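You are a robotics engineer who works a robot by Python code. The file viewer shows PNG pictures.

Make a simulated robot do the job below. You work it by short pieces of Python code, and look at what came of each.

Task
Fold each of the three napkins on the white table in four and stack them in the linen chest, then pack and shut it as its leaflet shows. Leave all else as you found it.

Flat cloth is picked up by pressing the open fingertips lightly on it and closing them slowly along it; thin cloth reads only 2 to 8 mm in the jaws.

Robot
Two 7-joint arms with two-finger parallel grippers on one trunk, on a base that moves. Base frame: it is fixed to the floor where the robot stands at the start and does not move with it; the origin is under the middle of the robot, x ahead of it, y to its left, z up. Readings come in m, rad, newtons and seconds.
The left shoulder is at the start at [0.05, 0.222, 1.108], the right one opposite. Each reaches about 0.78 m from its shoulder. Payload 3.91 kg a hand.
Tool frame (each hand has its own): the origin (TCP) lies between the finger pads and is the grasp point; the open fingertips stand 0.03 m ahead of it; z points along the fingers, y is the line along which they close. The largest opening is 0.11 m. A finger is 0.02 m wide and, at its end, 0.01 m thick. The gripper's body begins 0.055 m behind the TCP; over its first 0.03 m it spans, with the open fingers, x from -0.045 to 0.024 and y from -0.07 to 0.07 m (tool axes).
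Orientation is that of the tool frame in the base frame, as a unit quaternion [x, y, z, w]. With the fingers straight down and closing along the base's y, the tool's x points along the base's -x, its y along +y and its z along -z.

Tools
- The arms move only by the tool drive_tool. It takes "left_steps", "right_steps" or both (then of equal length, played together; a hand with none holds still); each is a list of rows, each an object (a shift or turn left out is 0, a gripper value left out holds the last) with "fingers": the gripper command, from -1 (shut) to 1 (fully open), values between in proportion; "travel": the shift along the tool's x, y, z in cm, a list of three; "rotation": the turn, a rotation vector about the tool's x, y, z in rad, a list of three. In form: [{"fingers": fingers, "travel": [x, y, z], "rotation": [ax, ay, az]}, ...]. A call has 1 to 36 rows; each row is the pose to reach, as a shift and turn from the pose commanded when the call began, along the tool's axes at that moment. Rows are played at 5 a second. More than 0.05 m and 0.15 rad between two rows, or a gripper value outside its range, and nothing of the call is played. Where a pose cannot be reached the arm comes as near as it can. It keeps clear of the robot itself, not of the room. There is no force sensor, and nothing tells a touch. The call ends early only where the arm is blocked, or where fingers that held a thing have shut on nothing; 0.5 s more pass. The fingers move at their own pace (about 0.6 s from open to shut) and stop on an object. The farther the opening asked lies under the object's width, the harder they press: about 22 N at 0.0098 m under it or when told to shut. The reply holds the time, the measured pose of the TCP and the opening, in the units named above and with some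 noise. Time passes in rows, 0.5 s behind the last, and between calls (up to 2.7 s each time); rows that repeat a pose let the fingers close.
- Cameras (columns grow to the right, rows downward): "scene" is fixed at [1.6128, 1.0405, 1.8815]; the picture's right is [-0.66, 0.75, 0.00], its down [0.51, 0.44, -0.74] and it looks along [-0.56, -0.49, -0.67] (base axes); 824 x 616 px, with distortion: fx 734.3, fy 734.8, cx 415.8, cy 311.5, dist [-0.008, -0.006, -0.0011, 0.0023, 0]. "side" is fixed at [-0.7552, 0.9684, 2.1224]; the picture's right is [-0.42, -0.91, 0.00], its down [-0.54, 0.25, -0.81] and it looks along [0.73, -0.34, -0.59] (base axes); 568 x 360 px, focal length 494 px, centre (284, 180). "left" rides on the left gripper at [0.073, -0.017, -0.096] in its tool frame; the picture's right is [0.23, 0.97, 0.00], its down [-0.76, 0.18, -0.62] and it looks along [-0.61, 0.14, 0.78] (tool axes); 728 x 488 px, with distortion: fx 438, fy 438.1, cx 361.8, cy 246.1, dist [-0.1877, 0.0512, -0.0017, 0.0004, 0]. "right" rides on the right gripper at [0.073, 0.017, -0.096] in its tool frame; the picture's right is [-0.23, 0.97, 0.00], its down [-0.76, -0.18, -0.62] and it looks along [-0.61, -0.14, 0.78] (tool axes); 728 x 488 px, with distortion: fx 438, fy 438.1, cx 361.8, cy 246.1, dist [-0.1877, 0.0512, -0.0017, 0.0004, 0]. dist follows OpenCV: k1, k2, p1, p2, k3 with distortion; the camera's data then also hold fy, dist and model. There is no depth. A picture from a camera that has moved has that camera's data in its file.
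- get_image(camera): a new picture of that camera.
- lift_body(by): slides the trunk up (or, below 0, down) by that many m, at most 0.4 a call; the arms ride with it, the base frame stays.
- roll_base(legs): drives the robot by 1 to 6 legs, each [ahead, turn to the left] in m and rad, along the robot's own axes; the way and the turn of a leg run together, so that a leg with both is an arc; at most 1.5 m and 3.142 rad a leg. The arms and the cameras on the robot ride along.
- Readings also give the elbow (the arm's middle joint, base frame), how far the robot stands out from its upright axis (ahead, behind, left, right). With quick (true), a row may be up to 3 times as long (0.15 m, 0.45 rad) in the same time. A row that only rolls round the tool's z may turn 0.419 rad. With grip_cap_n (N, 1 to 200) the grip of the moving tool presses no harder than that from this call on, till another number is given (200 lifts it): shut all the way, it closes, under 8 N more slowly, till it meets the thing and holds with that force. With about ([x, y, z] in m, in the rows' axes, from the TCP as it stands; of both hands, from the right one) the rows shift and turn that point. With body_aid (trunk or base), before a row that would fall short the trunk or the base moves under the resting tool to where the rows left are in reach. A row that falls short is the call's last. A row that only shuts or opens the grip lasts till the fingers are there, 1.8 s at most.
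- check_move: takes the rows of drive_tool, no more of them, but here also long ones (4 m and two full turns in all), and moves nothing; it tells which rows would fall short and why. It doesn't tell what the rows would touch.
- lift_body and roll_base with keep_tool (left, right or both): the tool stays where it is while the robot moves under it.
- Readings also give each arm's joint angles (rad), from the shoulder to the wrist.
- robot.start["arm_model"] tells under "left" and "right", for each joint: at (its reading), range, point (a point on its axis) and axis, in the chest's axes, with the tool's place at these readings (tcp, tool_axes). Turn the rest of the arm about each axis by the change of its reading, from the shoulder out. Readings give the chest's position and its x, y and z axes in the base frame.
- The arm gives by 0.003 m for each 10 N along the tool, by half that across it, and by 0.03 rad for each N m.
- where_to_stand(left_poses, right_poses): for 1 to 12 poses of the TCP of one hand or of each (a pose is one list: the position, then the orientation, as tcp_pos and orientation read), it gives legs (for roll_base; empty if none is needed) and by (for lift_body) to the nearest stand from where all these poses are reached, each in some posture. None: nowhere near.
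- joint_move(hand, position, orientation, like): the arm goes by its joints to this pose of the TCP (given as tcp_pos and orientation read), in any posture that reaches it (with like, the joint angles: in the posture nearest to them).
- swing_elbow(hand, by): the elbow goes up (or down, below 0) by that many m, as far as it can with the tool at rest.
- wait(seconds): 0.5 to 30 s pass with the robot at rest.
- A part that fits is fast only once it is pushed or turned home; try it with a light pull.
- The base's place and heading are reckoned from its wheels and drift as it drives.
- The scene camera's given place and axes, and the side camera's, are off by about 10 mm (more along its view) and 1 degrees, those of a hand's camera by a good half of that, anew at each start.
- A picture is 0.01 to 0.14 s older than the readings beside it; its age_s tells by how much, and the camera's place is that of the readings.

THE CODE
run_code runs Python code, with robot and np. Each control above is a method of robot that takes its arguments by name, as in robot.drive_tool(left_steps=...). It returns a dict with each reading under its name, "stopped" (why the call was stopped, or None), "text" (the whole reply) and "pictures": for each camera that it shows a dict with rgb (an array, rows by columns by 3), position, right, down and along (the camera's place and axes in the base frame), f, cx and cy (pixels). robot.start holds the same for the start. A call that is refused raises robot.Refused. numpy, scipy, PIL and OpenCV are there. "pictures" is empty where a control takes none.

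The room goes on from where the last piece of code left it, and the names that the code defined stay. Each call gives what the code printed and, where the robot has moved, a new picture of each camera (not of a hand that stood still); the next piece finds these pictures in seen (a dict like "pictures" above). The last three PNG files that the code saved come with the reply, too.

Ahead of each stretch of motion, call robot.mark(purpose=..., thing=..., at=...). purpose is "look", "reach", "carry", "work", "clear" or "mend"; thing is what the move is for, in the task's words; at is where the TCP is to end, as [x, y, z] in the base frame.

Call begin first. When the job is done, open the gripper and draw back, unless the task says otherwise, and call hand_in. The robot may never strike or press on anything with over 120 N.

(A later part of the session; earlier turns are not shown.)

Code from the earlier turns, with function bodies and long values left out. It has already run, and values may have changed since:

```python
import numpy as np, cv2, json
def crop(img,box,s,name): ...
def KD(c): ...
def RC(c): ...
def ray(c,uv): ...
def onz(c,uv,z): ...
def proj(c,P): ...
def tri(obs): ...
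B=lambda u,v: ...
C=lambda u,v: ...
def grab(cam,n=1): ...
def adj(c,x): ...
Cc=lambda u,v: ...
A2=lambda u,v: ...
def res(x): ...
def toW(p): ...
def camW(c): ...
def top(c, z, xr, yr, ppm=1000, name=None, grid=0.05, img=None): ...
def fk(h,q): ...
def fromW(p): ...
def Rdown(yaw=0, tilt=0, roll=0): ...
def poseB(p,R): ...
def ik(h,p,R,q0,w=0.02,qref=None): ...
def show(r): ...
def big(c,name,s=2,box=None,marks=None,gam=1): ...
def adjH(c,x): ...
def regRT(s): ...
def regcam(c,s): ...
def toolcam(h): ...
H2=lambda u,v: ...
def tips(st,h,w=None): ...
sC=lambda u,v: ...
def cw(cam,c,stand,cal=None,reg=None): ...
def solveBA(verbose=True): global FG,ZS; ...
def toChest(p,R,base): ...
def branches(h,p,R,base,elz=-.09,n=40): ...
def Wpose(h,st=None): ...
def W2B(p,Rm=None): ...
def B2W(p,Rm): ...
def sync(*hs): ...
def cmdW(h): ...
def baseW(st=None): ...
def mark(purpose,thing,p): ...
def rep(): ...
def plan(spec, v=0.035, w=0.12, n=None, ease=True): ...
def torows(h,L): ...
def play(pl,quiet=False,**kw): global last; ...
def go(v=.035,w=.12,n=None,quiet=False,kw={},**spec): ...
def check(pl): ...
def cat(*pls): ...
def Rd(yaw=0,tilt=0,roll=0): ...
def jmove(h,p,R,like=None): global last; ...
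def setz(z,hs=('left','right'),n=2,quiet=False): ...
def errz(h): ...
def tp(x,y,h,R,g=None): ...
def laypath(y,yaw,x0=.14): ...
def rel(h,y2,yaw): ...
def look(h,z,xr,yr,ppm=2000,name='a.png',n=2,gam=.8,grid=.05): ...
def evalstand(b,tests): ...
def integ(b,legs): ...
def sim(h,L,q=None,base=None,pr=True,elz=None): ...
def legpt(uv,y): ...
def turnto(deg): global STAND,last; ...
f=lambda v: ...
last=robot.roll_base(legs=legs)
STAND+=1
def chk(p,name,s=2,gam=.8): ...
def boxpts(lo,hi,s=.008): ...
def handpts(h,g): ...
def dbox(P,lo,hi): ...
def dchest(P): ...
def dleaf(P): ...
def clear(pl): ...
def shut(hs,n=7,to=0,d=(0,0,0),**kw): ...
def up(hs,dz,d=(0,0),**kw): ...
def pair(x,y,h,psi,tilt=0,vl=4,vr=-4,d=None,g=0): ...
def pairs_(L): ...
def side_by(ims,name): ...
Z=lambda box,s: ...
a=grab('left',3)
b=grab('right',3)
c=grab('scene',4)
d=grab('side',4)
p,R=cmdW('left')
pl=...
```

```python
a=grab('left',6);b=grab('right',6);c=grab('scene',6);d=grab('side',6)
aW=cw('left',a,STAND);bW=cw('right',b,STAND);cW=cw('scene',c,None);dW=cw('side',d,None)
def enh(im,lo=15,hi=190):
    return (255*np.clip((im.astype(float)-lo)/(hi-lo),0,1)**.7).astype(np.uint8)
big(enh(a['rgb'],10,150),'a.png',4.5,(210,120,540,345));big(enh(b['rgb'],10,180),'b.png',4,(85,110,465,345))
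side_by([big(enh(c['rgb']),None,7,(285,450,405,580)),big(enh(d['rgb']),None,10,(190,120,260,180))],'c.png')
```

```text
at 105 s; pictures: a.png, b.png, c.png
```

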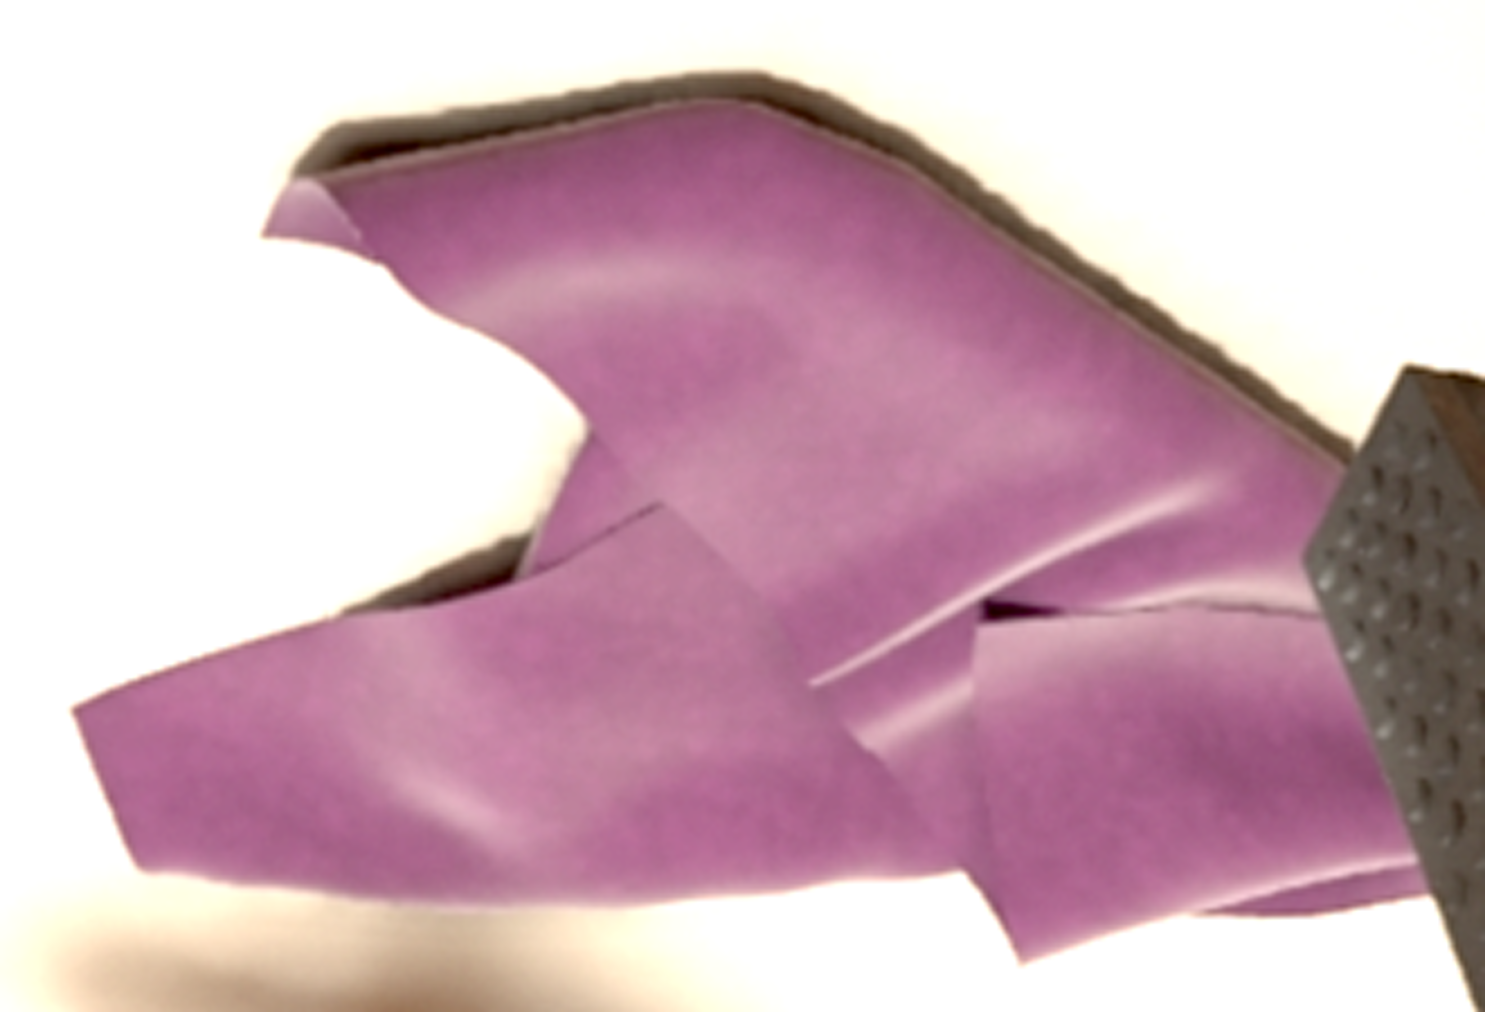

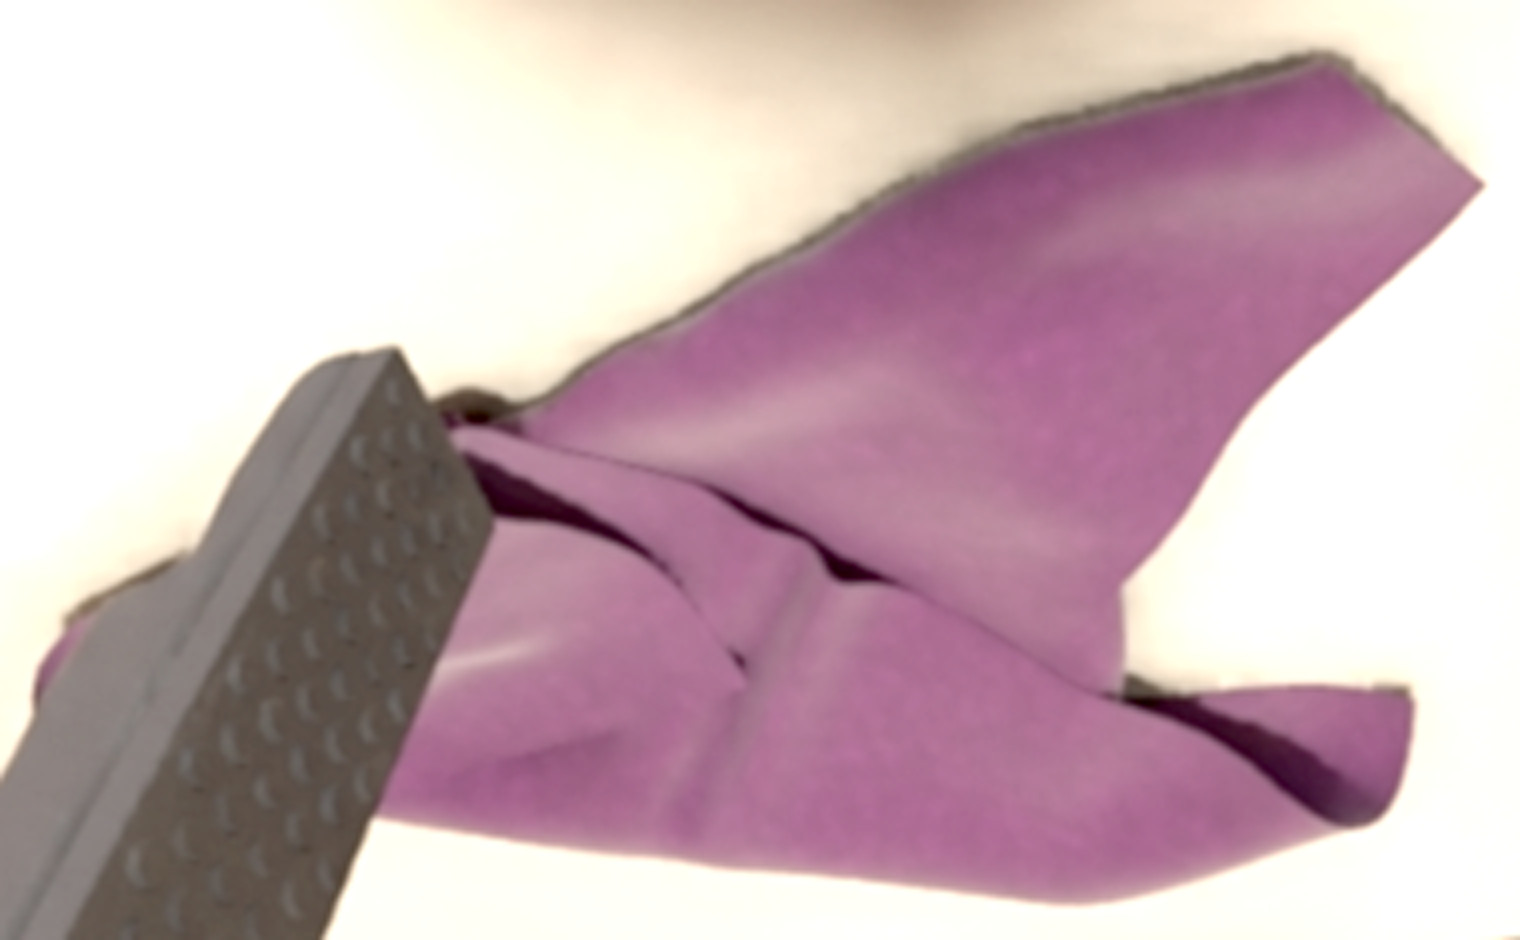

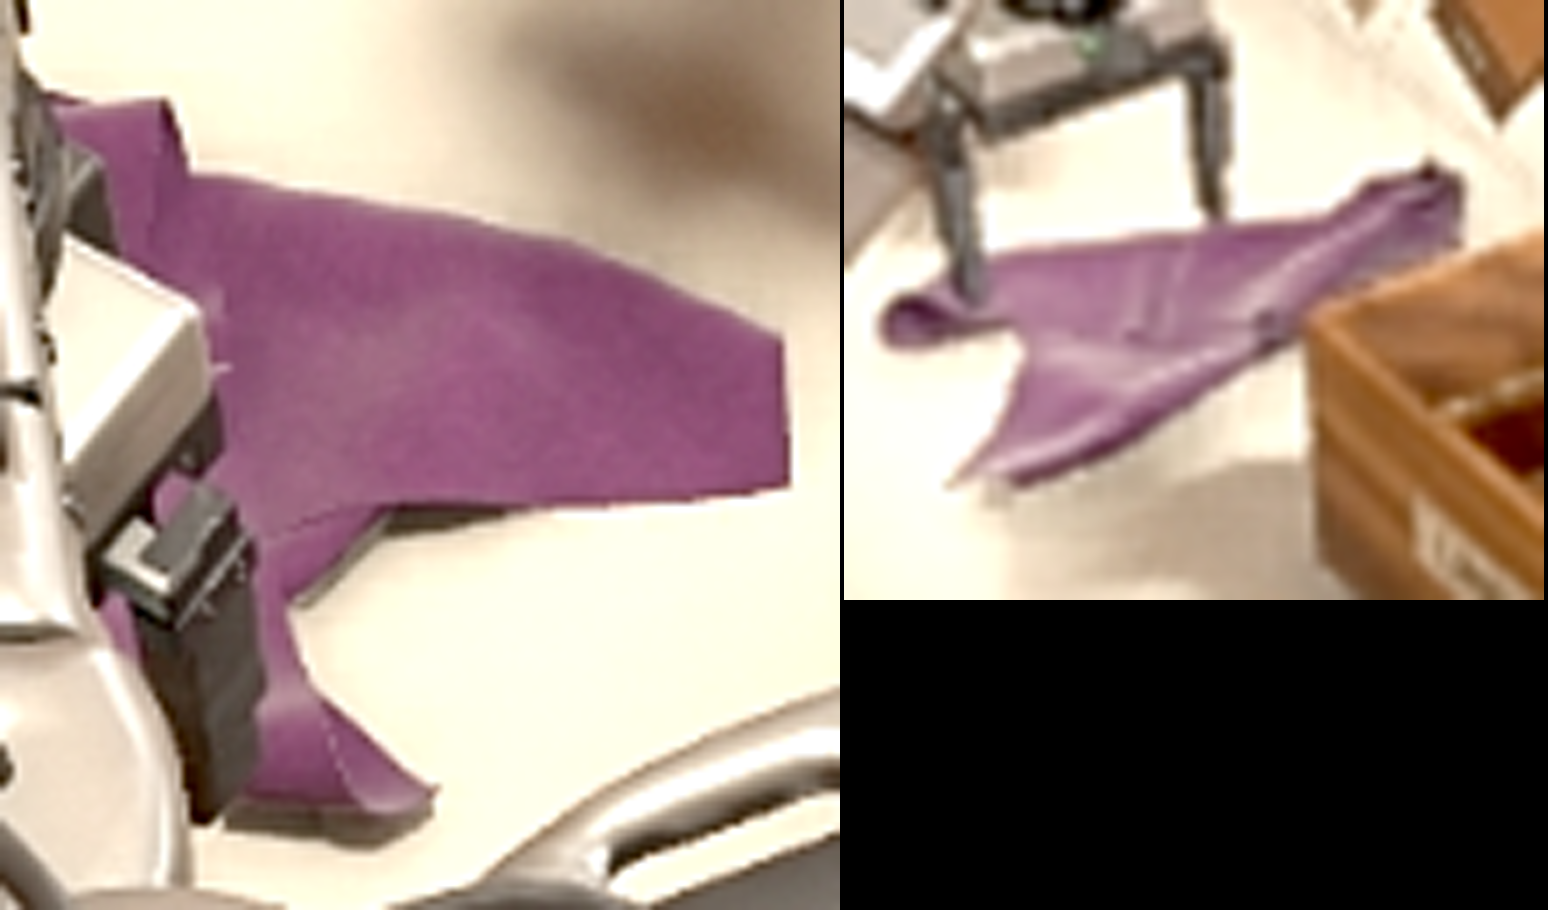

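```python
za=Z((210,120),4.5);zb=Z((85,110),4);zc=Z((285,450),7);zd=Z((190-84.4,120),10)
print('C3',tri([(aW,za(73,708)),(bW,zb(1485,185)),(cW,zc(791,488))]))
print('C4',tri([(aW,za(262,236)),(bW,zb(1410,692)),(cW,zc(441,786))]))
print('C1',tri([(aW,za(1022,965)),(cW,zc(165,98))]))
def curve3(c1,p1,c2,p2):
    # match polyline p1 to polyline p2 by the epipolar constraint
    p2=np.array(p2,float);s=np.linspace(0,len(p2)-1,300);Q=np.c_[np.interp(s,range(len(p2)),p2[:,0]),np.interp(s,range(len(p2)),p2[:,1])]
    for u in p1:
        L=[tri([(c1,u),(c2,q)]) for q in Q];i=int(np.argmin([l[1][0] for l in L]));print('   ',L[i][0].round(3),L[i][1][0])
print('C4 side edge');curve3(cW,[zc(*p) for p in[(415,808),(385,813),(355,790),(335,745),(325,705)]],bW,[zb(*p) for p in[(1410,692),(1410,740),(1395,790),(1370,820),(1340,822),(1300,797),(1250,758),(1200,728),(1130,703)]])
print('C3 hem');curve3(cW,[zc(*p) for p in[(787,420),(781,340)]],bW,[zb(*p) for p in[(1485,185),(1330,63)]])
print('C3 side');curve3(aW,[za(*p) for p in[(200,660),(330,618),(450,600),(660,503)]],bW,[zb(*p) for p in[(1485,185),(1245,412),(1190,510),(1120,588),(1050,690)]])
```

```text
C3 (array([0.1788, 0.8328, 0.8006]), [0.0008, 0.0015, 0.0008])
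C4 (array([0.2056, 0.9432, 0.8045]), [0.0016, 0.0019, 0.0006])
C1 (array([0.3646, 0.8303, 0.8258]), [0.0006, 0.0006])
C4 side edge
    [0.208 0.949 0.802] 0.0
    [0.211 0.957 0.809] 0.0
    [0.216 0.96  0.818] 0.0
    [0.224 0.956 0.826] 0.0
    [0.232 0.949 0.825] 0.0
C3 hem
    [0.185 0.823 0.813] 0.0
    [0.196 0.807 0.818] 0.0
C3 side
    [0.201 0.849 0.799] 0.0001
    [0.223 0.866 0.8  ] 0.0001
    [0.244 0.884 0.811] 0.0
    [0.274 0.913 0.813] 0.0
at 105 s; pictures: none, as the robot has not moved
```

```python
pl=plan(dict(left=[tp(.215,.955,.06,Rd(-90),0.0),tp(.211,.940,.02,Rd(-90),0),tp(.211,.940,-.0003,Rd(-90))],
   right=[((.22,.72,.98),Rd(-200),.08),((.215,.71,.98),Rd(-170),.07),((.21,.71,.98),Rd(-140),.06)]),v=[.035,.02,.008]);check(pl);clear(pl)
mark('mend','purple napkin',pl['left'][-1][0]);play(pl)
pl=plan(dict(left=[tp(.180,.912,-.0003,Rd(-90)),tp(.178,.915,.02,Rd(-90),.01),tp(.19,.96,.07,Rd(-90),.06)],right=[((.205,.715,.975),Rd(-105),.05),((.2,.72,.97),Rd(-90),.04),((.2,.73,.96),Rd(-70),.035)]),v=[.008,.01,.025]);clear(pl);play(pl)
look('left',.803,(.12,.35),(.78,1.02),4000,name='a.png',grid=.02);
```

```text
20 every row is in reach
{'hh': (0.1064, 9), 'ch': (0.0516, 19), 'leaf': (0.2731, 19), 'zmin': (0.7997, 19)}
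left p [0.2113 0.9397 0.831 ] err mm [ 0.3 -0.3  1.3] rot [ 0.002 -0.002  0.001] open 0.0 q [ 1.6   0.67 -2.17  1.98  1.34 -1.03 -0.35] el [0.11 1.16 1.17]
right p [0.2104 0.7095 0.9801] err mm [ 0.4 -0.5  0.1] rot [ 0.001  0.002 -0.002] open 0.0611 q [ 2.1   0.39 -2.14  2.12 -1.29  1.04  0.95] el [0.21 0.46 1.31]
base [-0.1278  0.7326  1.1775  0.1332] stopped None {"left joints allow a turn about the tool's z of": [2.618, -3.491], "right joints allow a turn about the tool's z of": [2.443, -4.014]}
{'hh': (0.0473, 7), 'ch': (0.0505, 1), 'leaf': (0.2769, 0), 'zmin': (0.7997, 0)}
left p [0.1901 0.9604 0.9004] err mm [0.1 0.4 0.4] rot [-0.004  0.     0.001] open 0.0596 q [ 1.77  0.84 -2.13  2.16  1.45 -1.15 -0.39] el [0.07 1.2  1.21]
right p [0.2006 0.7304 0.9606] err mm [0.6 0.4 0.6] rot [0.    0.    0.007] open 0.0359 q [ 1.96  0.34 -2.05  2.09 -1.4   1.11 -0.17] el [0.23 0.47 1.28]
base [-0.1276  0.7327  1.1775  0.1332] stopped None {"left joints allow a turn about the tool's z of": [2.618, -3.316], "right joints allow a turn about the tool's z of": [3.665, -2.793]}
at 112 s; pictures: scene, right, left, side, a.png
```

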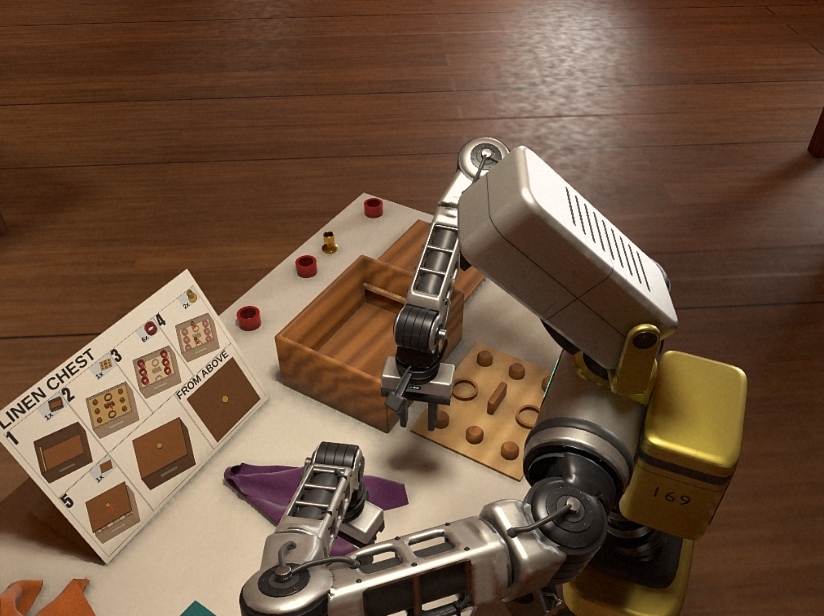

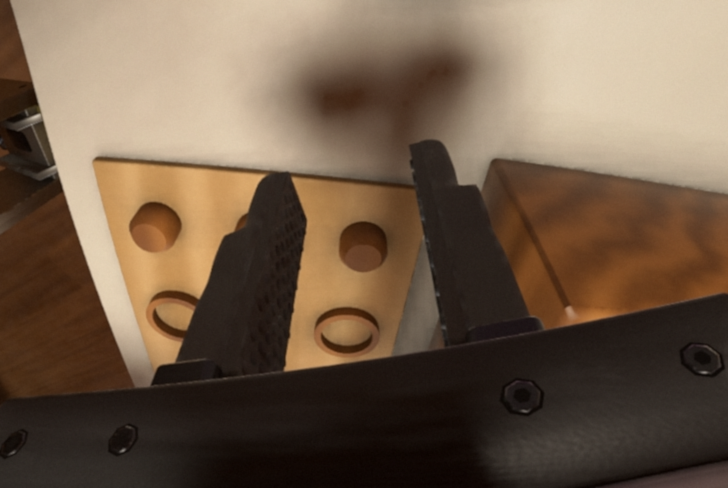

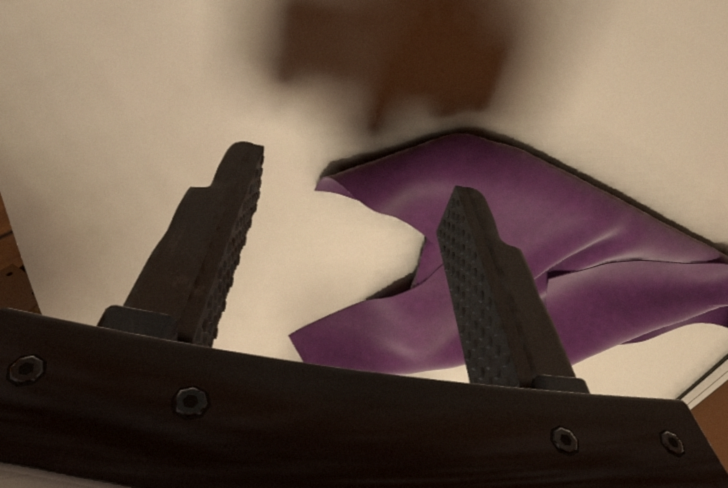

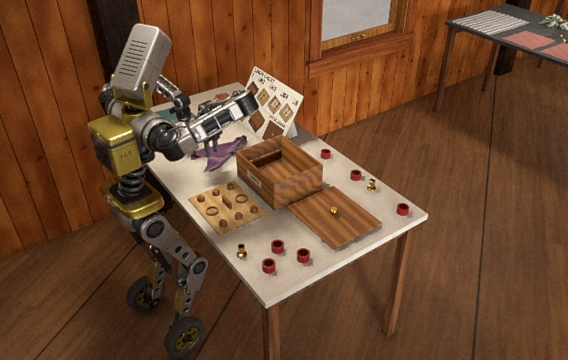

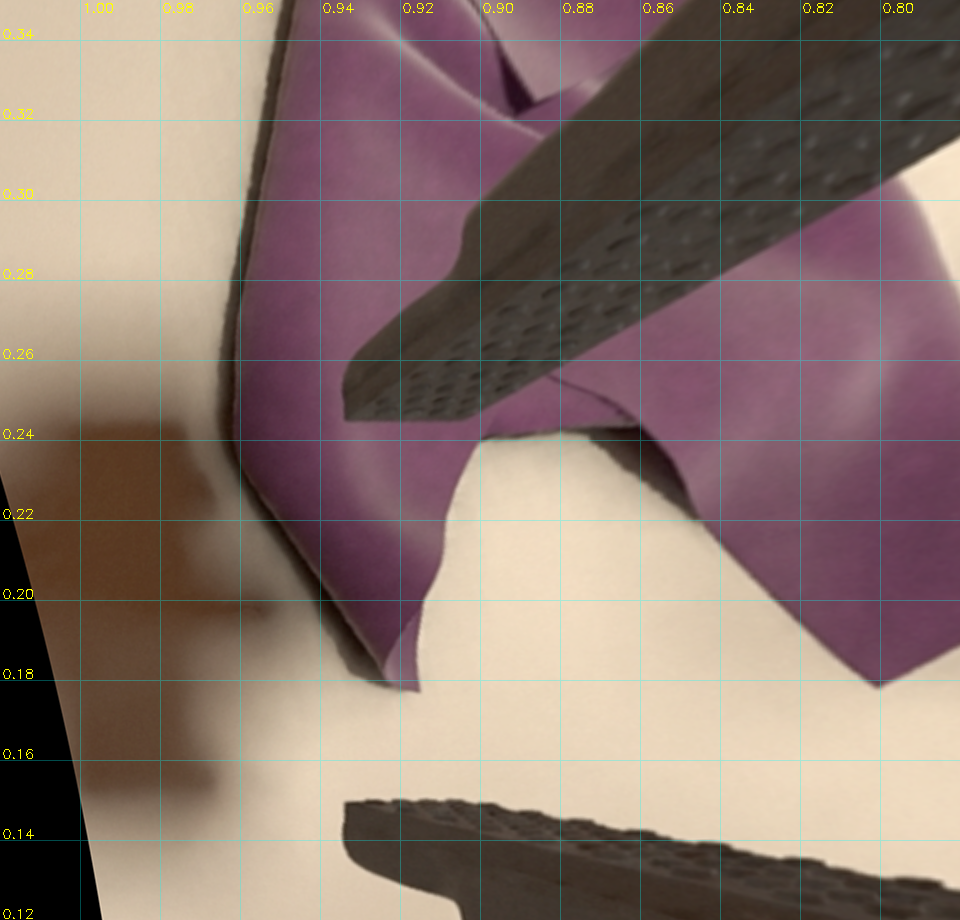

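```python
c=grab('scene',4);cW=cw('scene',c,None);a=grab('left',3);aW=cw('left',a,STAND)
print(tri([(cW,(408.5,503.5)),(aW,(289,335))]),onz(aW,(314.5,190),.804))
pl=plan(dict(left=[tp(.178,.93,.045,Rd(-10,4),.05),tp(.181,.925,.02,Rd(15,6),.045),tp(.183,.924,-.0005,Rd(15,6))],right=[((.2,.71,.96),),((.2,.70,.96),),(None,)]),v=[.03,.015,.008]);check(pl);clear(pl)
mark('mend','purple napkin',pl['left'][-1][0]);play(pl)
```

```text
(array([0.1789, 0.7948, 0.7982]), [0.0001, 0.0001]) [0.1772 0.9158 0.804 ]
19 every row is in reach
{'hh': (0.0555, 8), 'ch': (0.065, 15), 'leaf': (0.3051, 18), 'zmin': (0.7976, 18)}
left p [0.1796 0.9236 0.8315] err mm [-0.2 -0.4  2.2] rot [ 0.002 -0.004 -0.004] open 0.0448 q [ 1.46  0.74 -2.06  2.16  1.05 -1.15  1.69] el [0.09 1.18 1.14]
right p [0.2002 0.7005 0.9605] err mm [0.2 0.5 0.5] rot [0.    0.    0.002] open 0.0359 q [ 1.98  0.44 -2.09  2.17 -1.42  1.1  -0.19] el [0.22 0.44 1.28]
base [-0.128   0.7324  1.1765  0.1332] stopped None {"left joints allow a turn about the tool's z of": [4.887, -1.396], "right joints allow a turn about the tool's z of": [3.491, -2.793]}
at 116 s; pictures: scene, right, left, side
```

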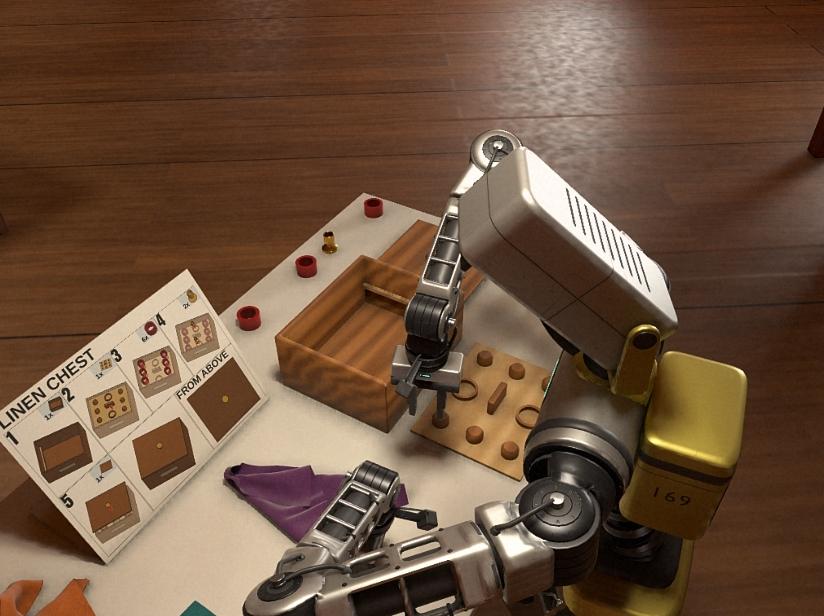

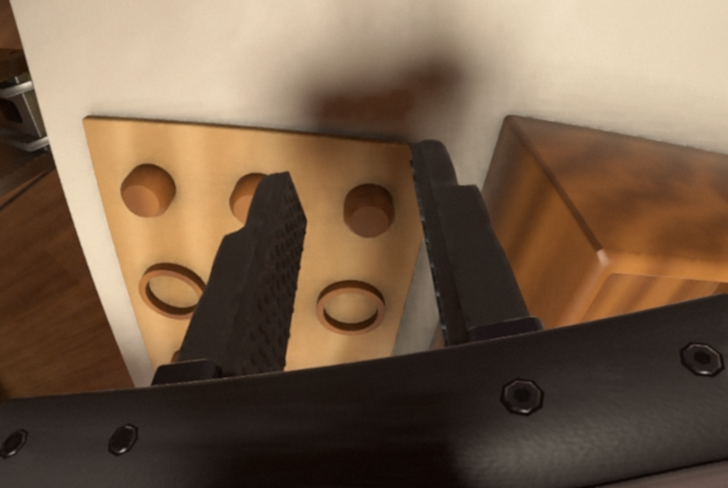

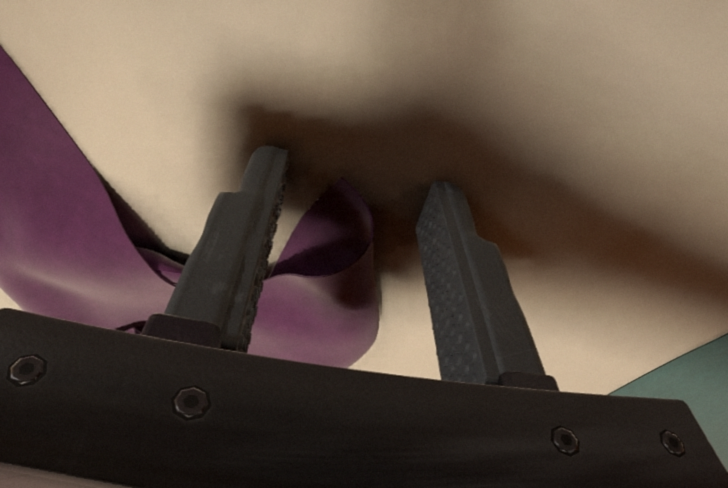

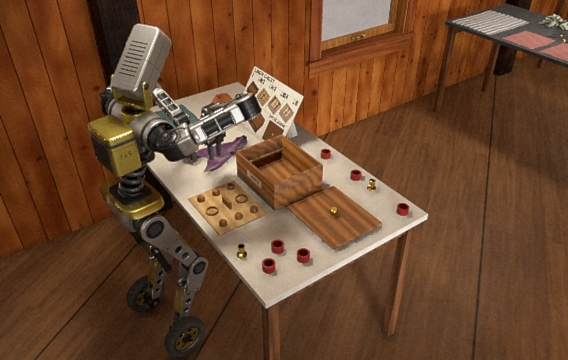

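```python
shut(['left'],5,d=(.006,.001,.001))
a=grab('left',2);big(a,'a.png',4,(230,100,500,340),gam=.55)
if last['left_opening']>.001:
    pl=plan(dict(left=[tp(.189,.93,.015,Rd(10,6),0),tp(.19,.96,.035,Rd(-25,3)),tp(.195,.99,.045,Rd(-60,0))]),v=[.01,.02,.02]);clear(pl);play(pl)
    c=grab('scene',4);cW=cw('scene',c,None);top(cW,.803,(.05,.5),(.7,1.1),2500,'b.png')
```

```text
left p [0.1858 0.9247 0.831 ] err mm [-0.1 -0.3  0.7] rot [-0.003 -0.     0.   ] open 0.0019 q [ 1.46  0.74 -2.05  2.14  1.07 -1.14  1.67] el [0.09 1.18 1.14]
right p [0.2006 0.6999 0.9603] err mm [ 0.6 -0.1  0.3] rot [0.    0.    0.002] open 0.0359 q [ 1.99  0.44 -2.09  2.17 -1.42  1.1  -0.19] el [0.22 0.44 1.28]
base [-0.1274  0.7327  1.1763  0.1332] stopped None {"left joints allow a turn about the tool's z of": [4.887, -1.396]}
{'hh': (0.0748, 0), 'ch': (0.1929, 0), 'leaf': (0.2968, 12), 'zmin': (0.8045, 0)}
left p [0.1952 0.9901 0.8756] err mm [0.2 0.1 0.6] rot [ 0.    -0.002  0.005] open 0.0019 q [ 1.75  0.9  -2.19  2.11  1.41 -1.1   0.04] el [0.06 1.21 1.2 ]
right p [0.2006 0.6999 0.9604] err mm [ 0.6 -0.1  0.4] rot [0.    0.    0.002] open 0.0359 q [ 1.99  0.45 -2.08  2.17 -1.42  1.1  -0.2 ] el [0.22 0.44 1.28]
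base [-0.1275  0.7326  1.1735  0.1332] stopped None {"left joints allow a turn about the tool's z of": [2.967, -2.967]}
at 120 s; pictures: scene, left, side, a.png, b.png
```

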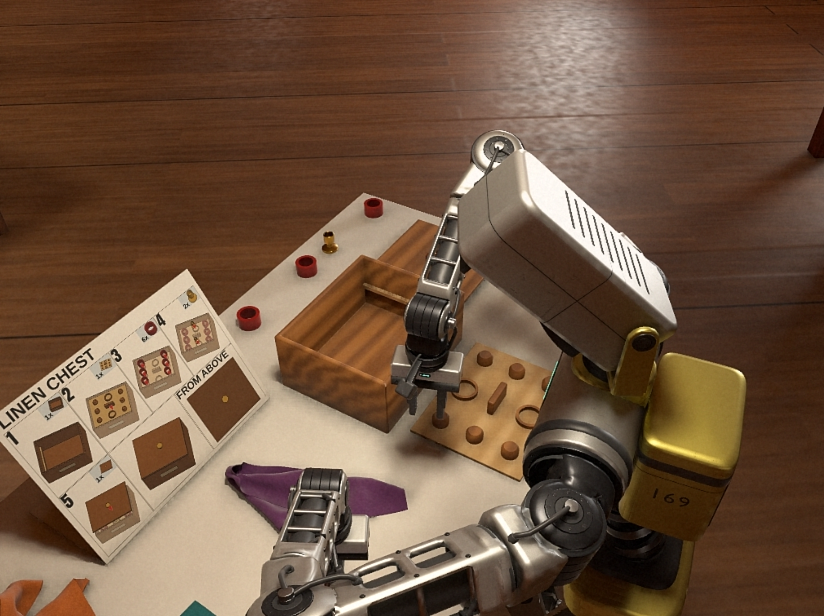

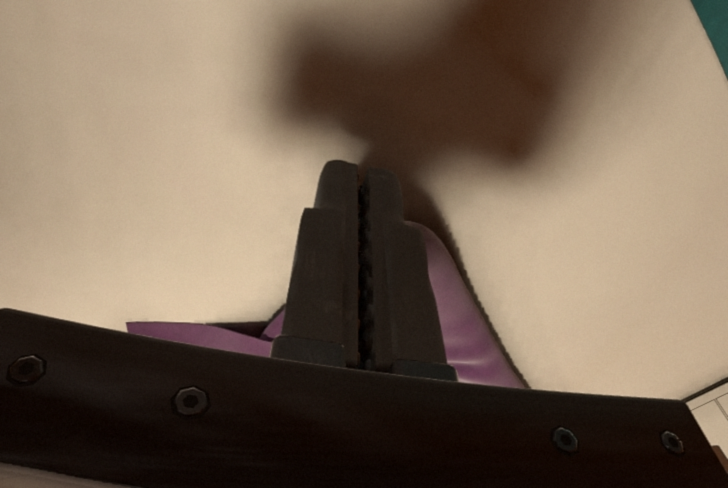

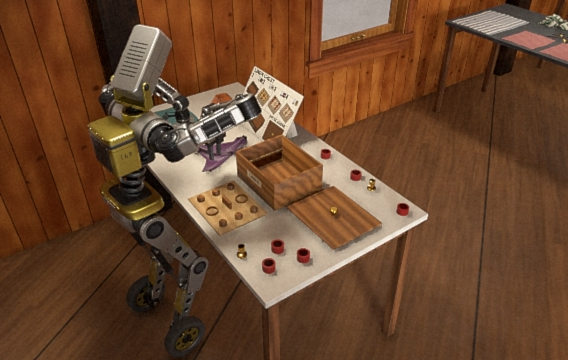

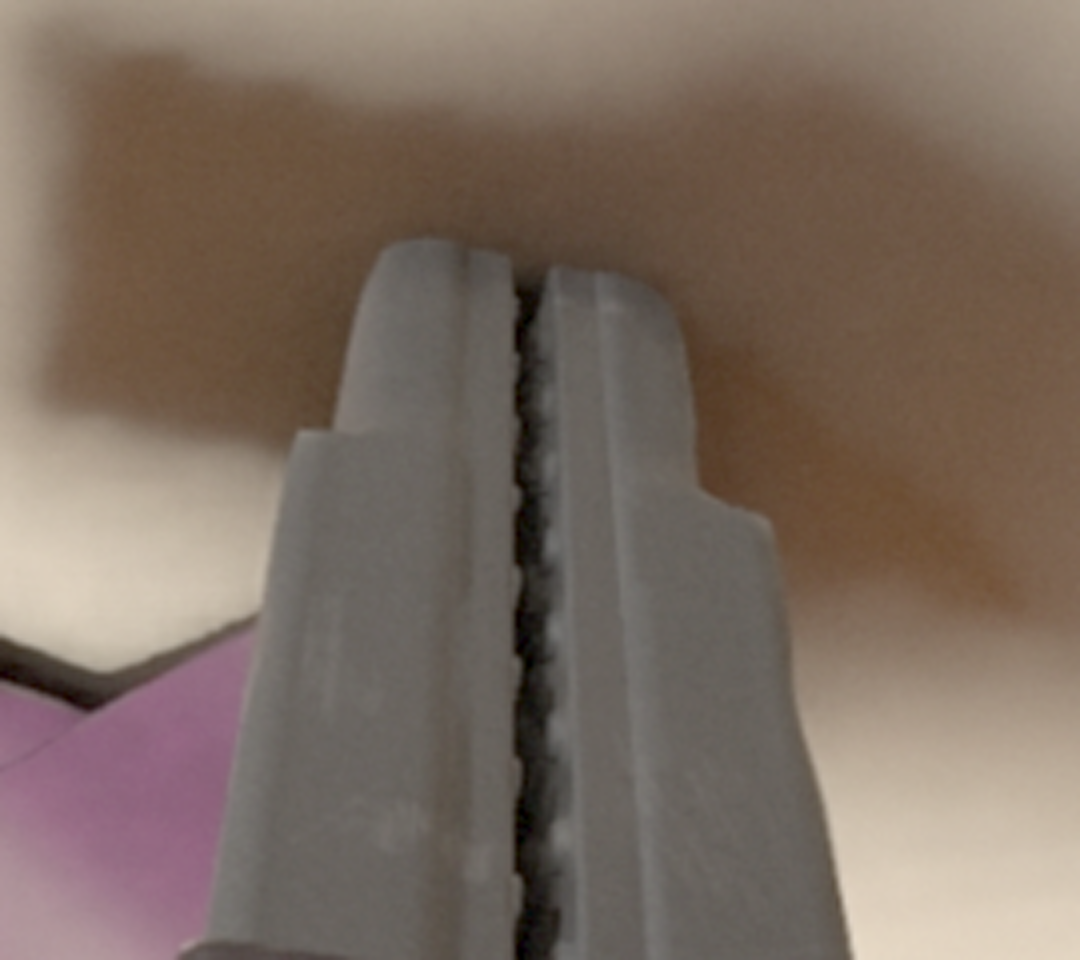

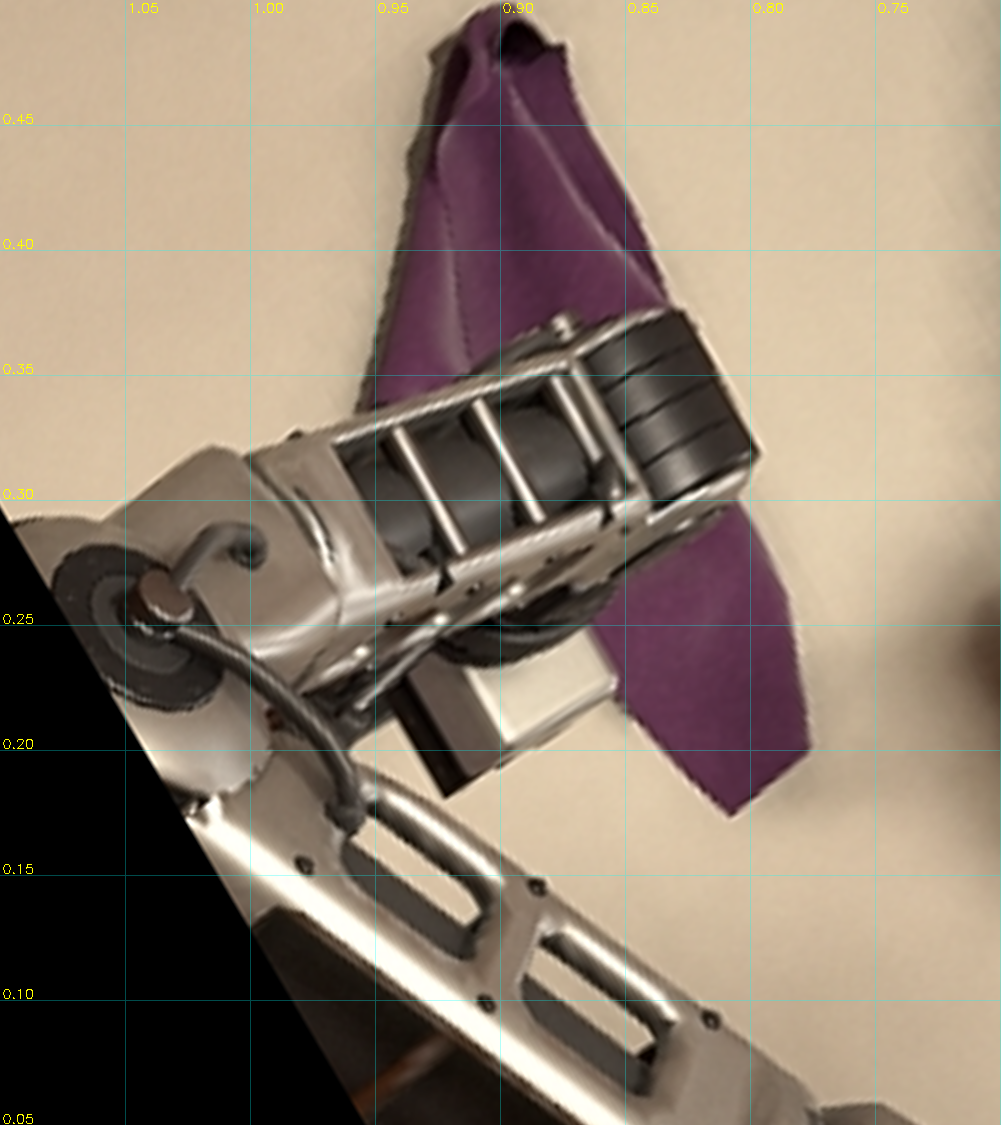

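```python
pl=plan(dict(right=[tp(.185,.76,.11,Rd(-150),.034),tp(.187,.803,.04,Rd(-183),.032),tp(.188,.805,-.0008,Rd(-183))]),v=[.03,.025,.01]);check(pl);clear(pl)
mark('mend','purple napkin',pl['right'][-1][0]);play(pl)
```

```text
22 every row is in reach
{'hh': (0.0392, 21), 'ch': (0.0661, 0), 'leaf': (0.2754, 21), 'zmin': (0.7992, 21)}
left p [0.195  0.9897 0.8752] err mm [ 0.  -0.3  0.2] rot [ 0.    -0.002 -0.003] open 0.0019 q [ 1.74  0.89 -2.2   2.11  1.4  -1.1   0.04] el [0.06 1.21 1.2 ]
right p [0.1887 0.8058 0.8313] err mm [0.7 0.8 2.1] rot [ 0.001 -0.002  0.002] open 0.03 q [ 1.74 -0.08 -2.28  1.76 -1.52  0.83  1.95] el [0.24 0.6  1.21]
base [-0.1279  0.7326  1.1771  0.1332] stopped None {"right joints allow a turn about the tool's z of": [1.047, -4.887]}
at 125 s; pictures: scene, right, side
```

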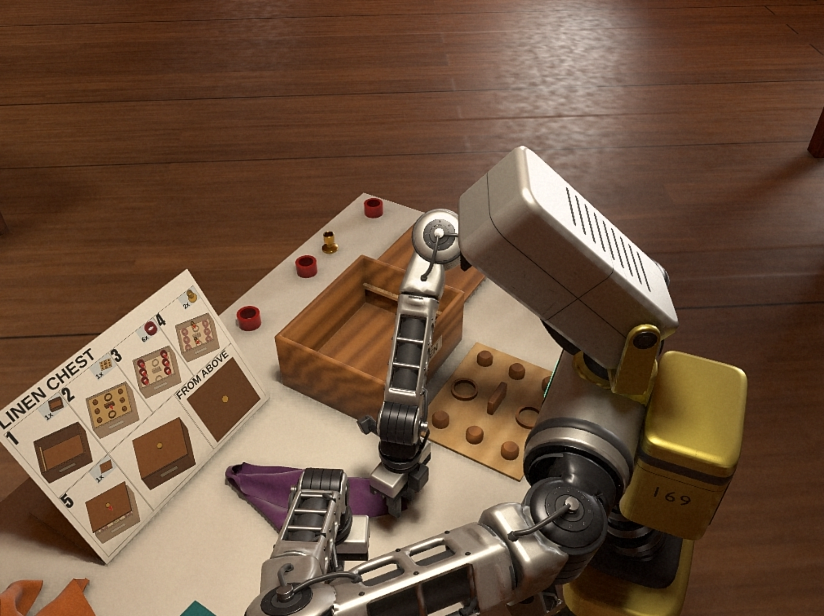

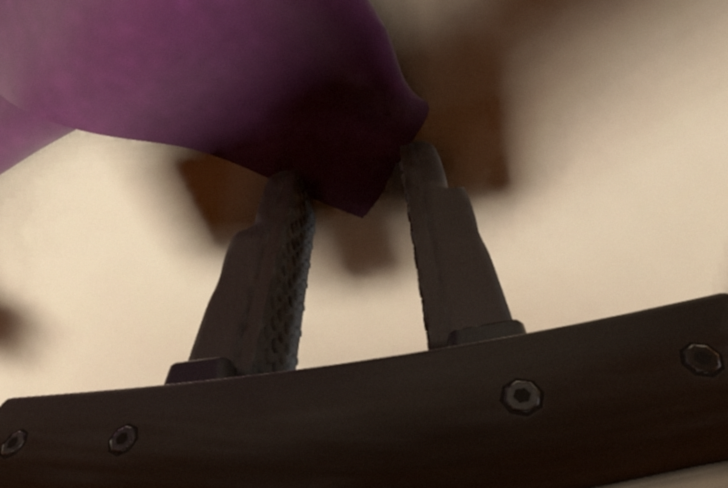

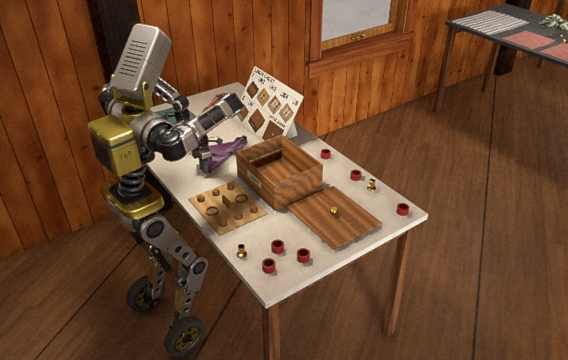

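```python
shut(['right'],5,d=(.006,0,.0003))
a=grab('right',2);big(a,'a.png',4,(230,60,500,300),gam=.5)
```

```text
left p [0.1949 0.9897 0.8753] err mm [-0.1 -0.3  0.3] rot [ 0.    -0.002 -0.003] open 0.0019 q [ 1.74  0.89 -2.2   2.11  1.4  -1.1   0.04] el [0.06 1.21 1.2 ]
right p [0.1942 0.8059 0.8313] err mm [0.2 0.9 1.8] rot [ 0.004 -0.002  0.002] open 0.0022 q [ 1.74 -0.07 -2.28  1.75 -1.51  0.83  1.92] el [0.24 0.59 1.21]
base [-0.128   0.7326  1.1771  0.1332] stopped None {"right joints allow a turn about the tool's z of": [1.047, -4.887]}
at 127 s; pictures: scene, right, side, a.png
```

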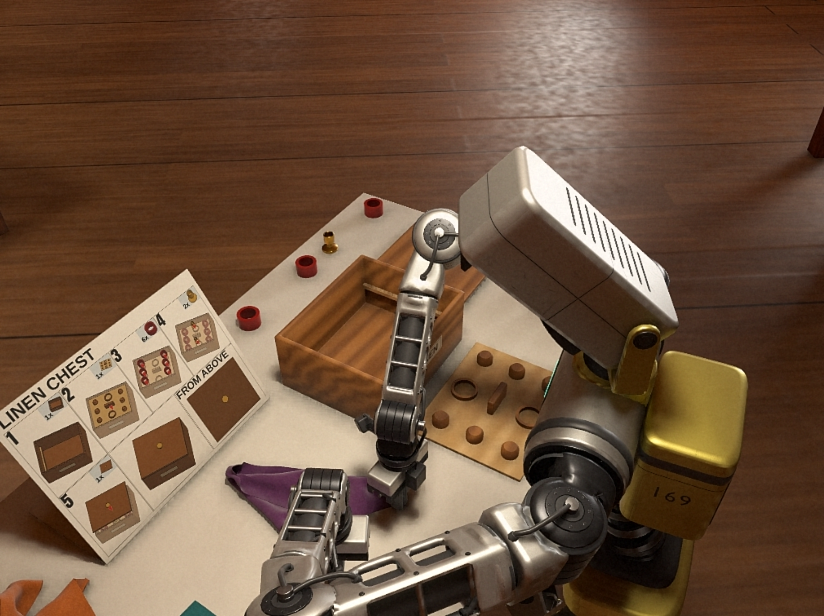

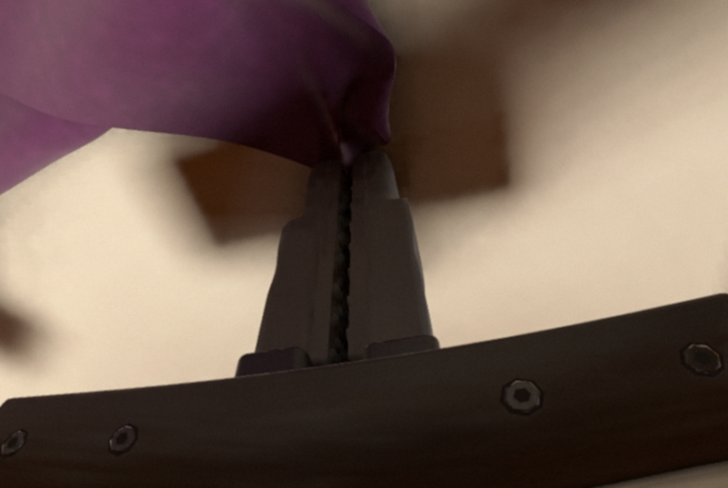

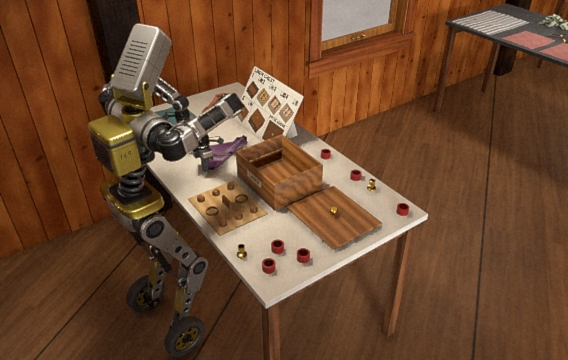

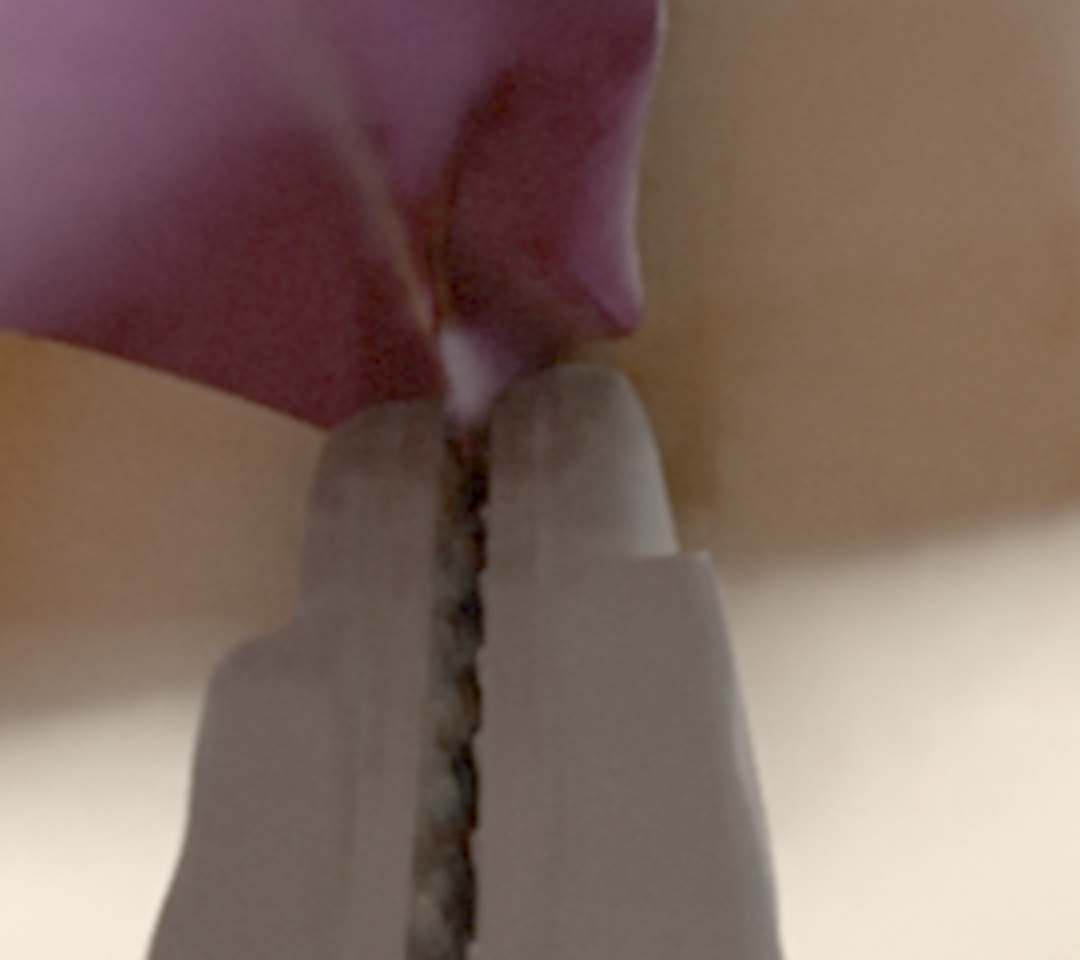

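```python
pl=plan(dict(right=[tp(.197,.80,.04,Rd(-180)),tp(.21,.775,.17,Rd(-145)),tp(.20,.745,.30,Rd(-105)),tp(.17,.73,.375,Rd(-90))],
  left=[tp(.198,.995,.06,Rd(-62)),tp(.21,1.0,.17,Rd(-72)),tp(.20,1.015,.30,Rd(-85)),tp(.17,1.025,.375,Rd(-90))]),v=[.015,.03,.03,.025]);check(pl);clear(pl)
mark('mend','purple napkin',pl['right'][-1][0]);play(pl)
```

```text
18 every row is in reach
{'hh': (0.0414, 0), 'ch': (0.0755, 4), 'leaf': (0.2727, 0), 'zmin': (0.8054, 0)}
left p [0.1697 1.0247 1.2058] err mm [-0.3 -0.3  0.8] rot [-0.002 -0.002  0.003] open 0.0019 q [ 2.4   1.03 -1.78  1.96  2.16 -1.87 -0.72] el [-0.02  1.22  1.3 ]
right p [0.1701 0.7291 1.2061] err mm [ 0.1 -0.9  1.1] rot [ 0.004 -0.    -0.003] open 0.0022 q [ 2.27  0.43 -1.54  1.9  -0.86  1.66  0.08] el [0.18 0.44 1.36]
base [-0.1277  0.7325  1.1768  0.1332] stopped None {"left joints allow a turn about the tool's z of": [2.269, -4.014], "right joints allow a turn about the tool's z of": [3.491, -3.316]}
at 131 s; pictures: scene, right, left, side
```

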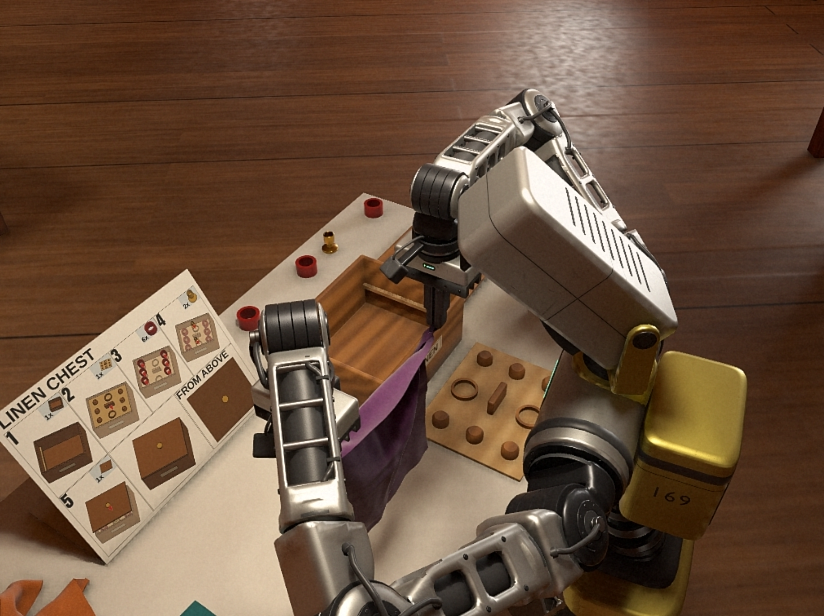

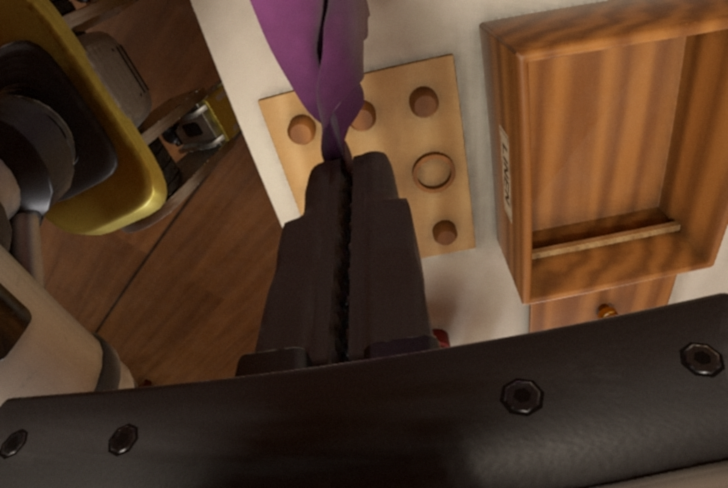

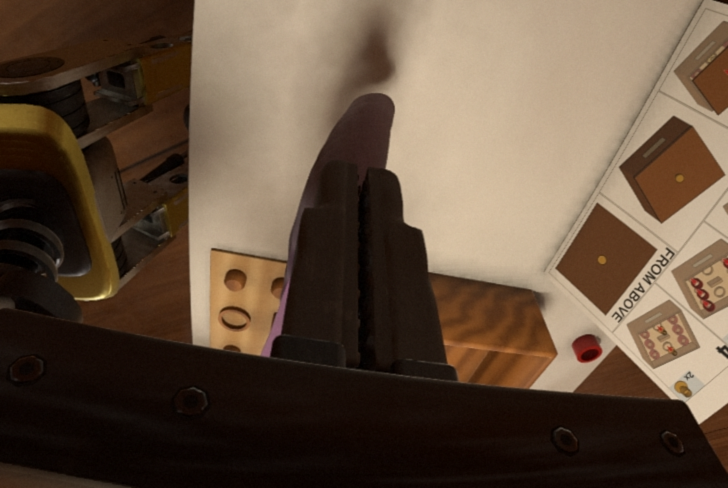

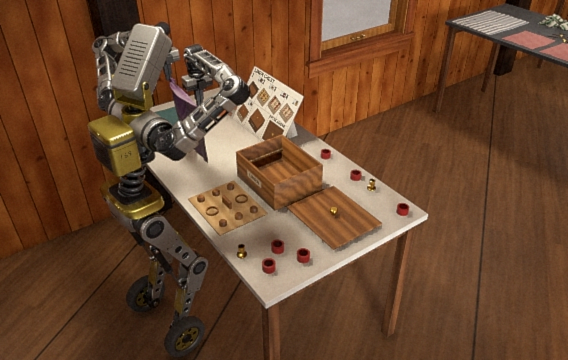

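```python
a=grab('left',3);b=grab('right',3);c=grab('scene',4);d=grab('side',4)
aW=cw('left',a,STAND);bW=cw('right',b,STAND);cW=cw('scene',c,None);dW=cw('side',d,None)
side_by([big(a,None,3,(240,60,440,370),gam=.5),big(b,None,4,(235,0,420,200),gam=.7)],'a.png')
side_by([big(c,None,5,(320,300,460,550),gam=.6),big(d,None,9,(155,60,235,175),gam=.6)],'b.png')
```

```text
at 133 s; pictures: a.png, b.png
```

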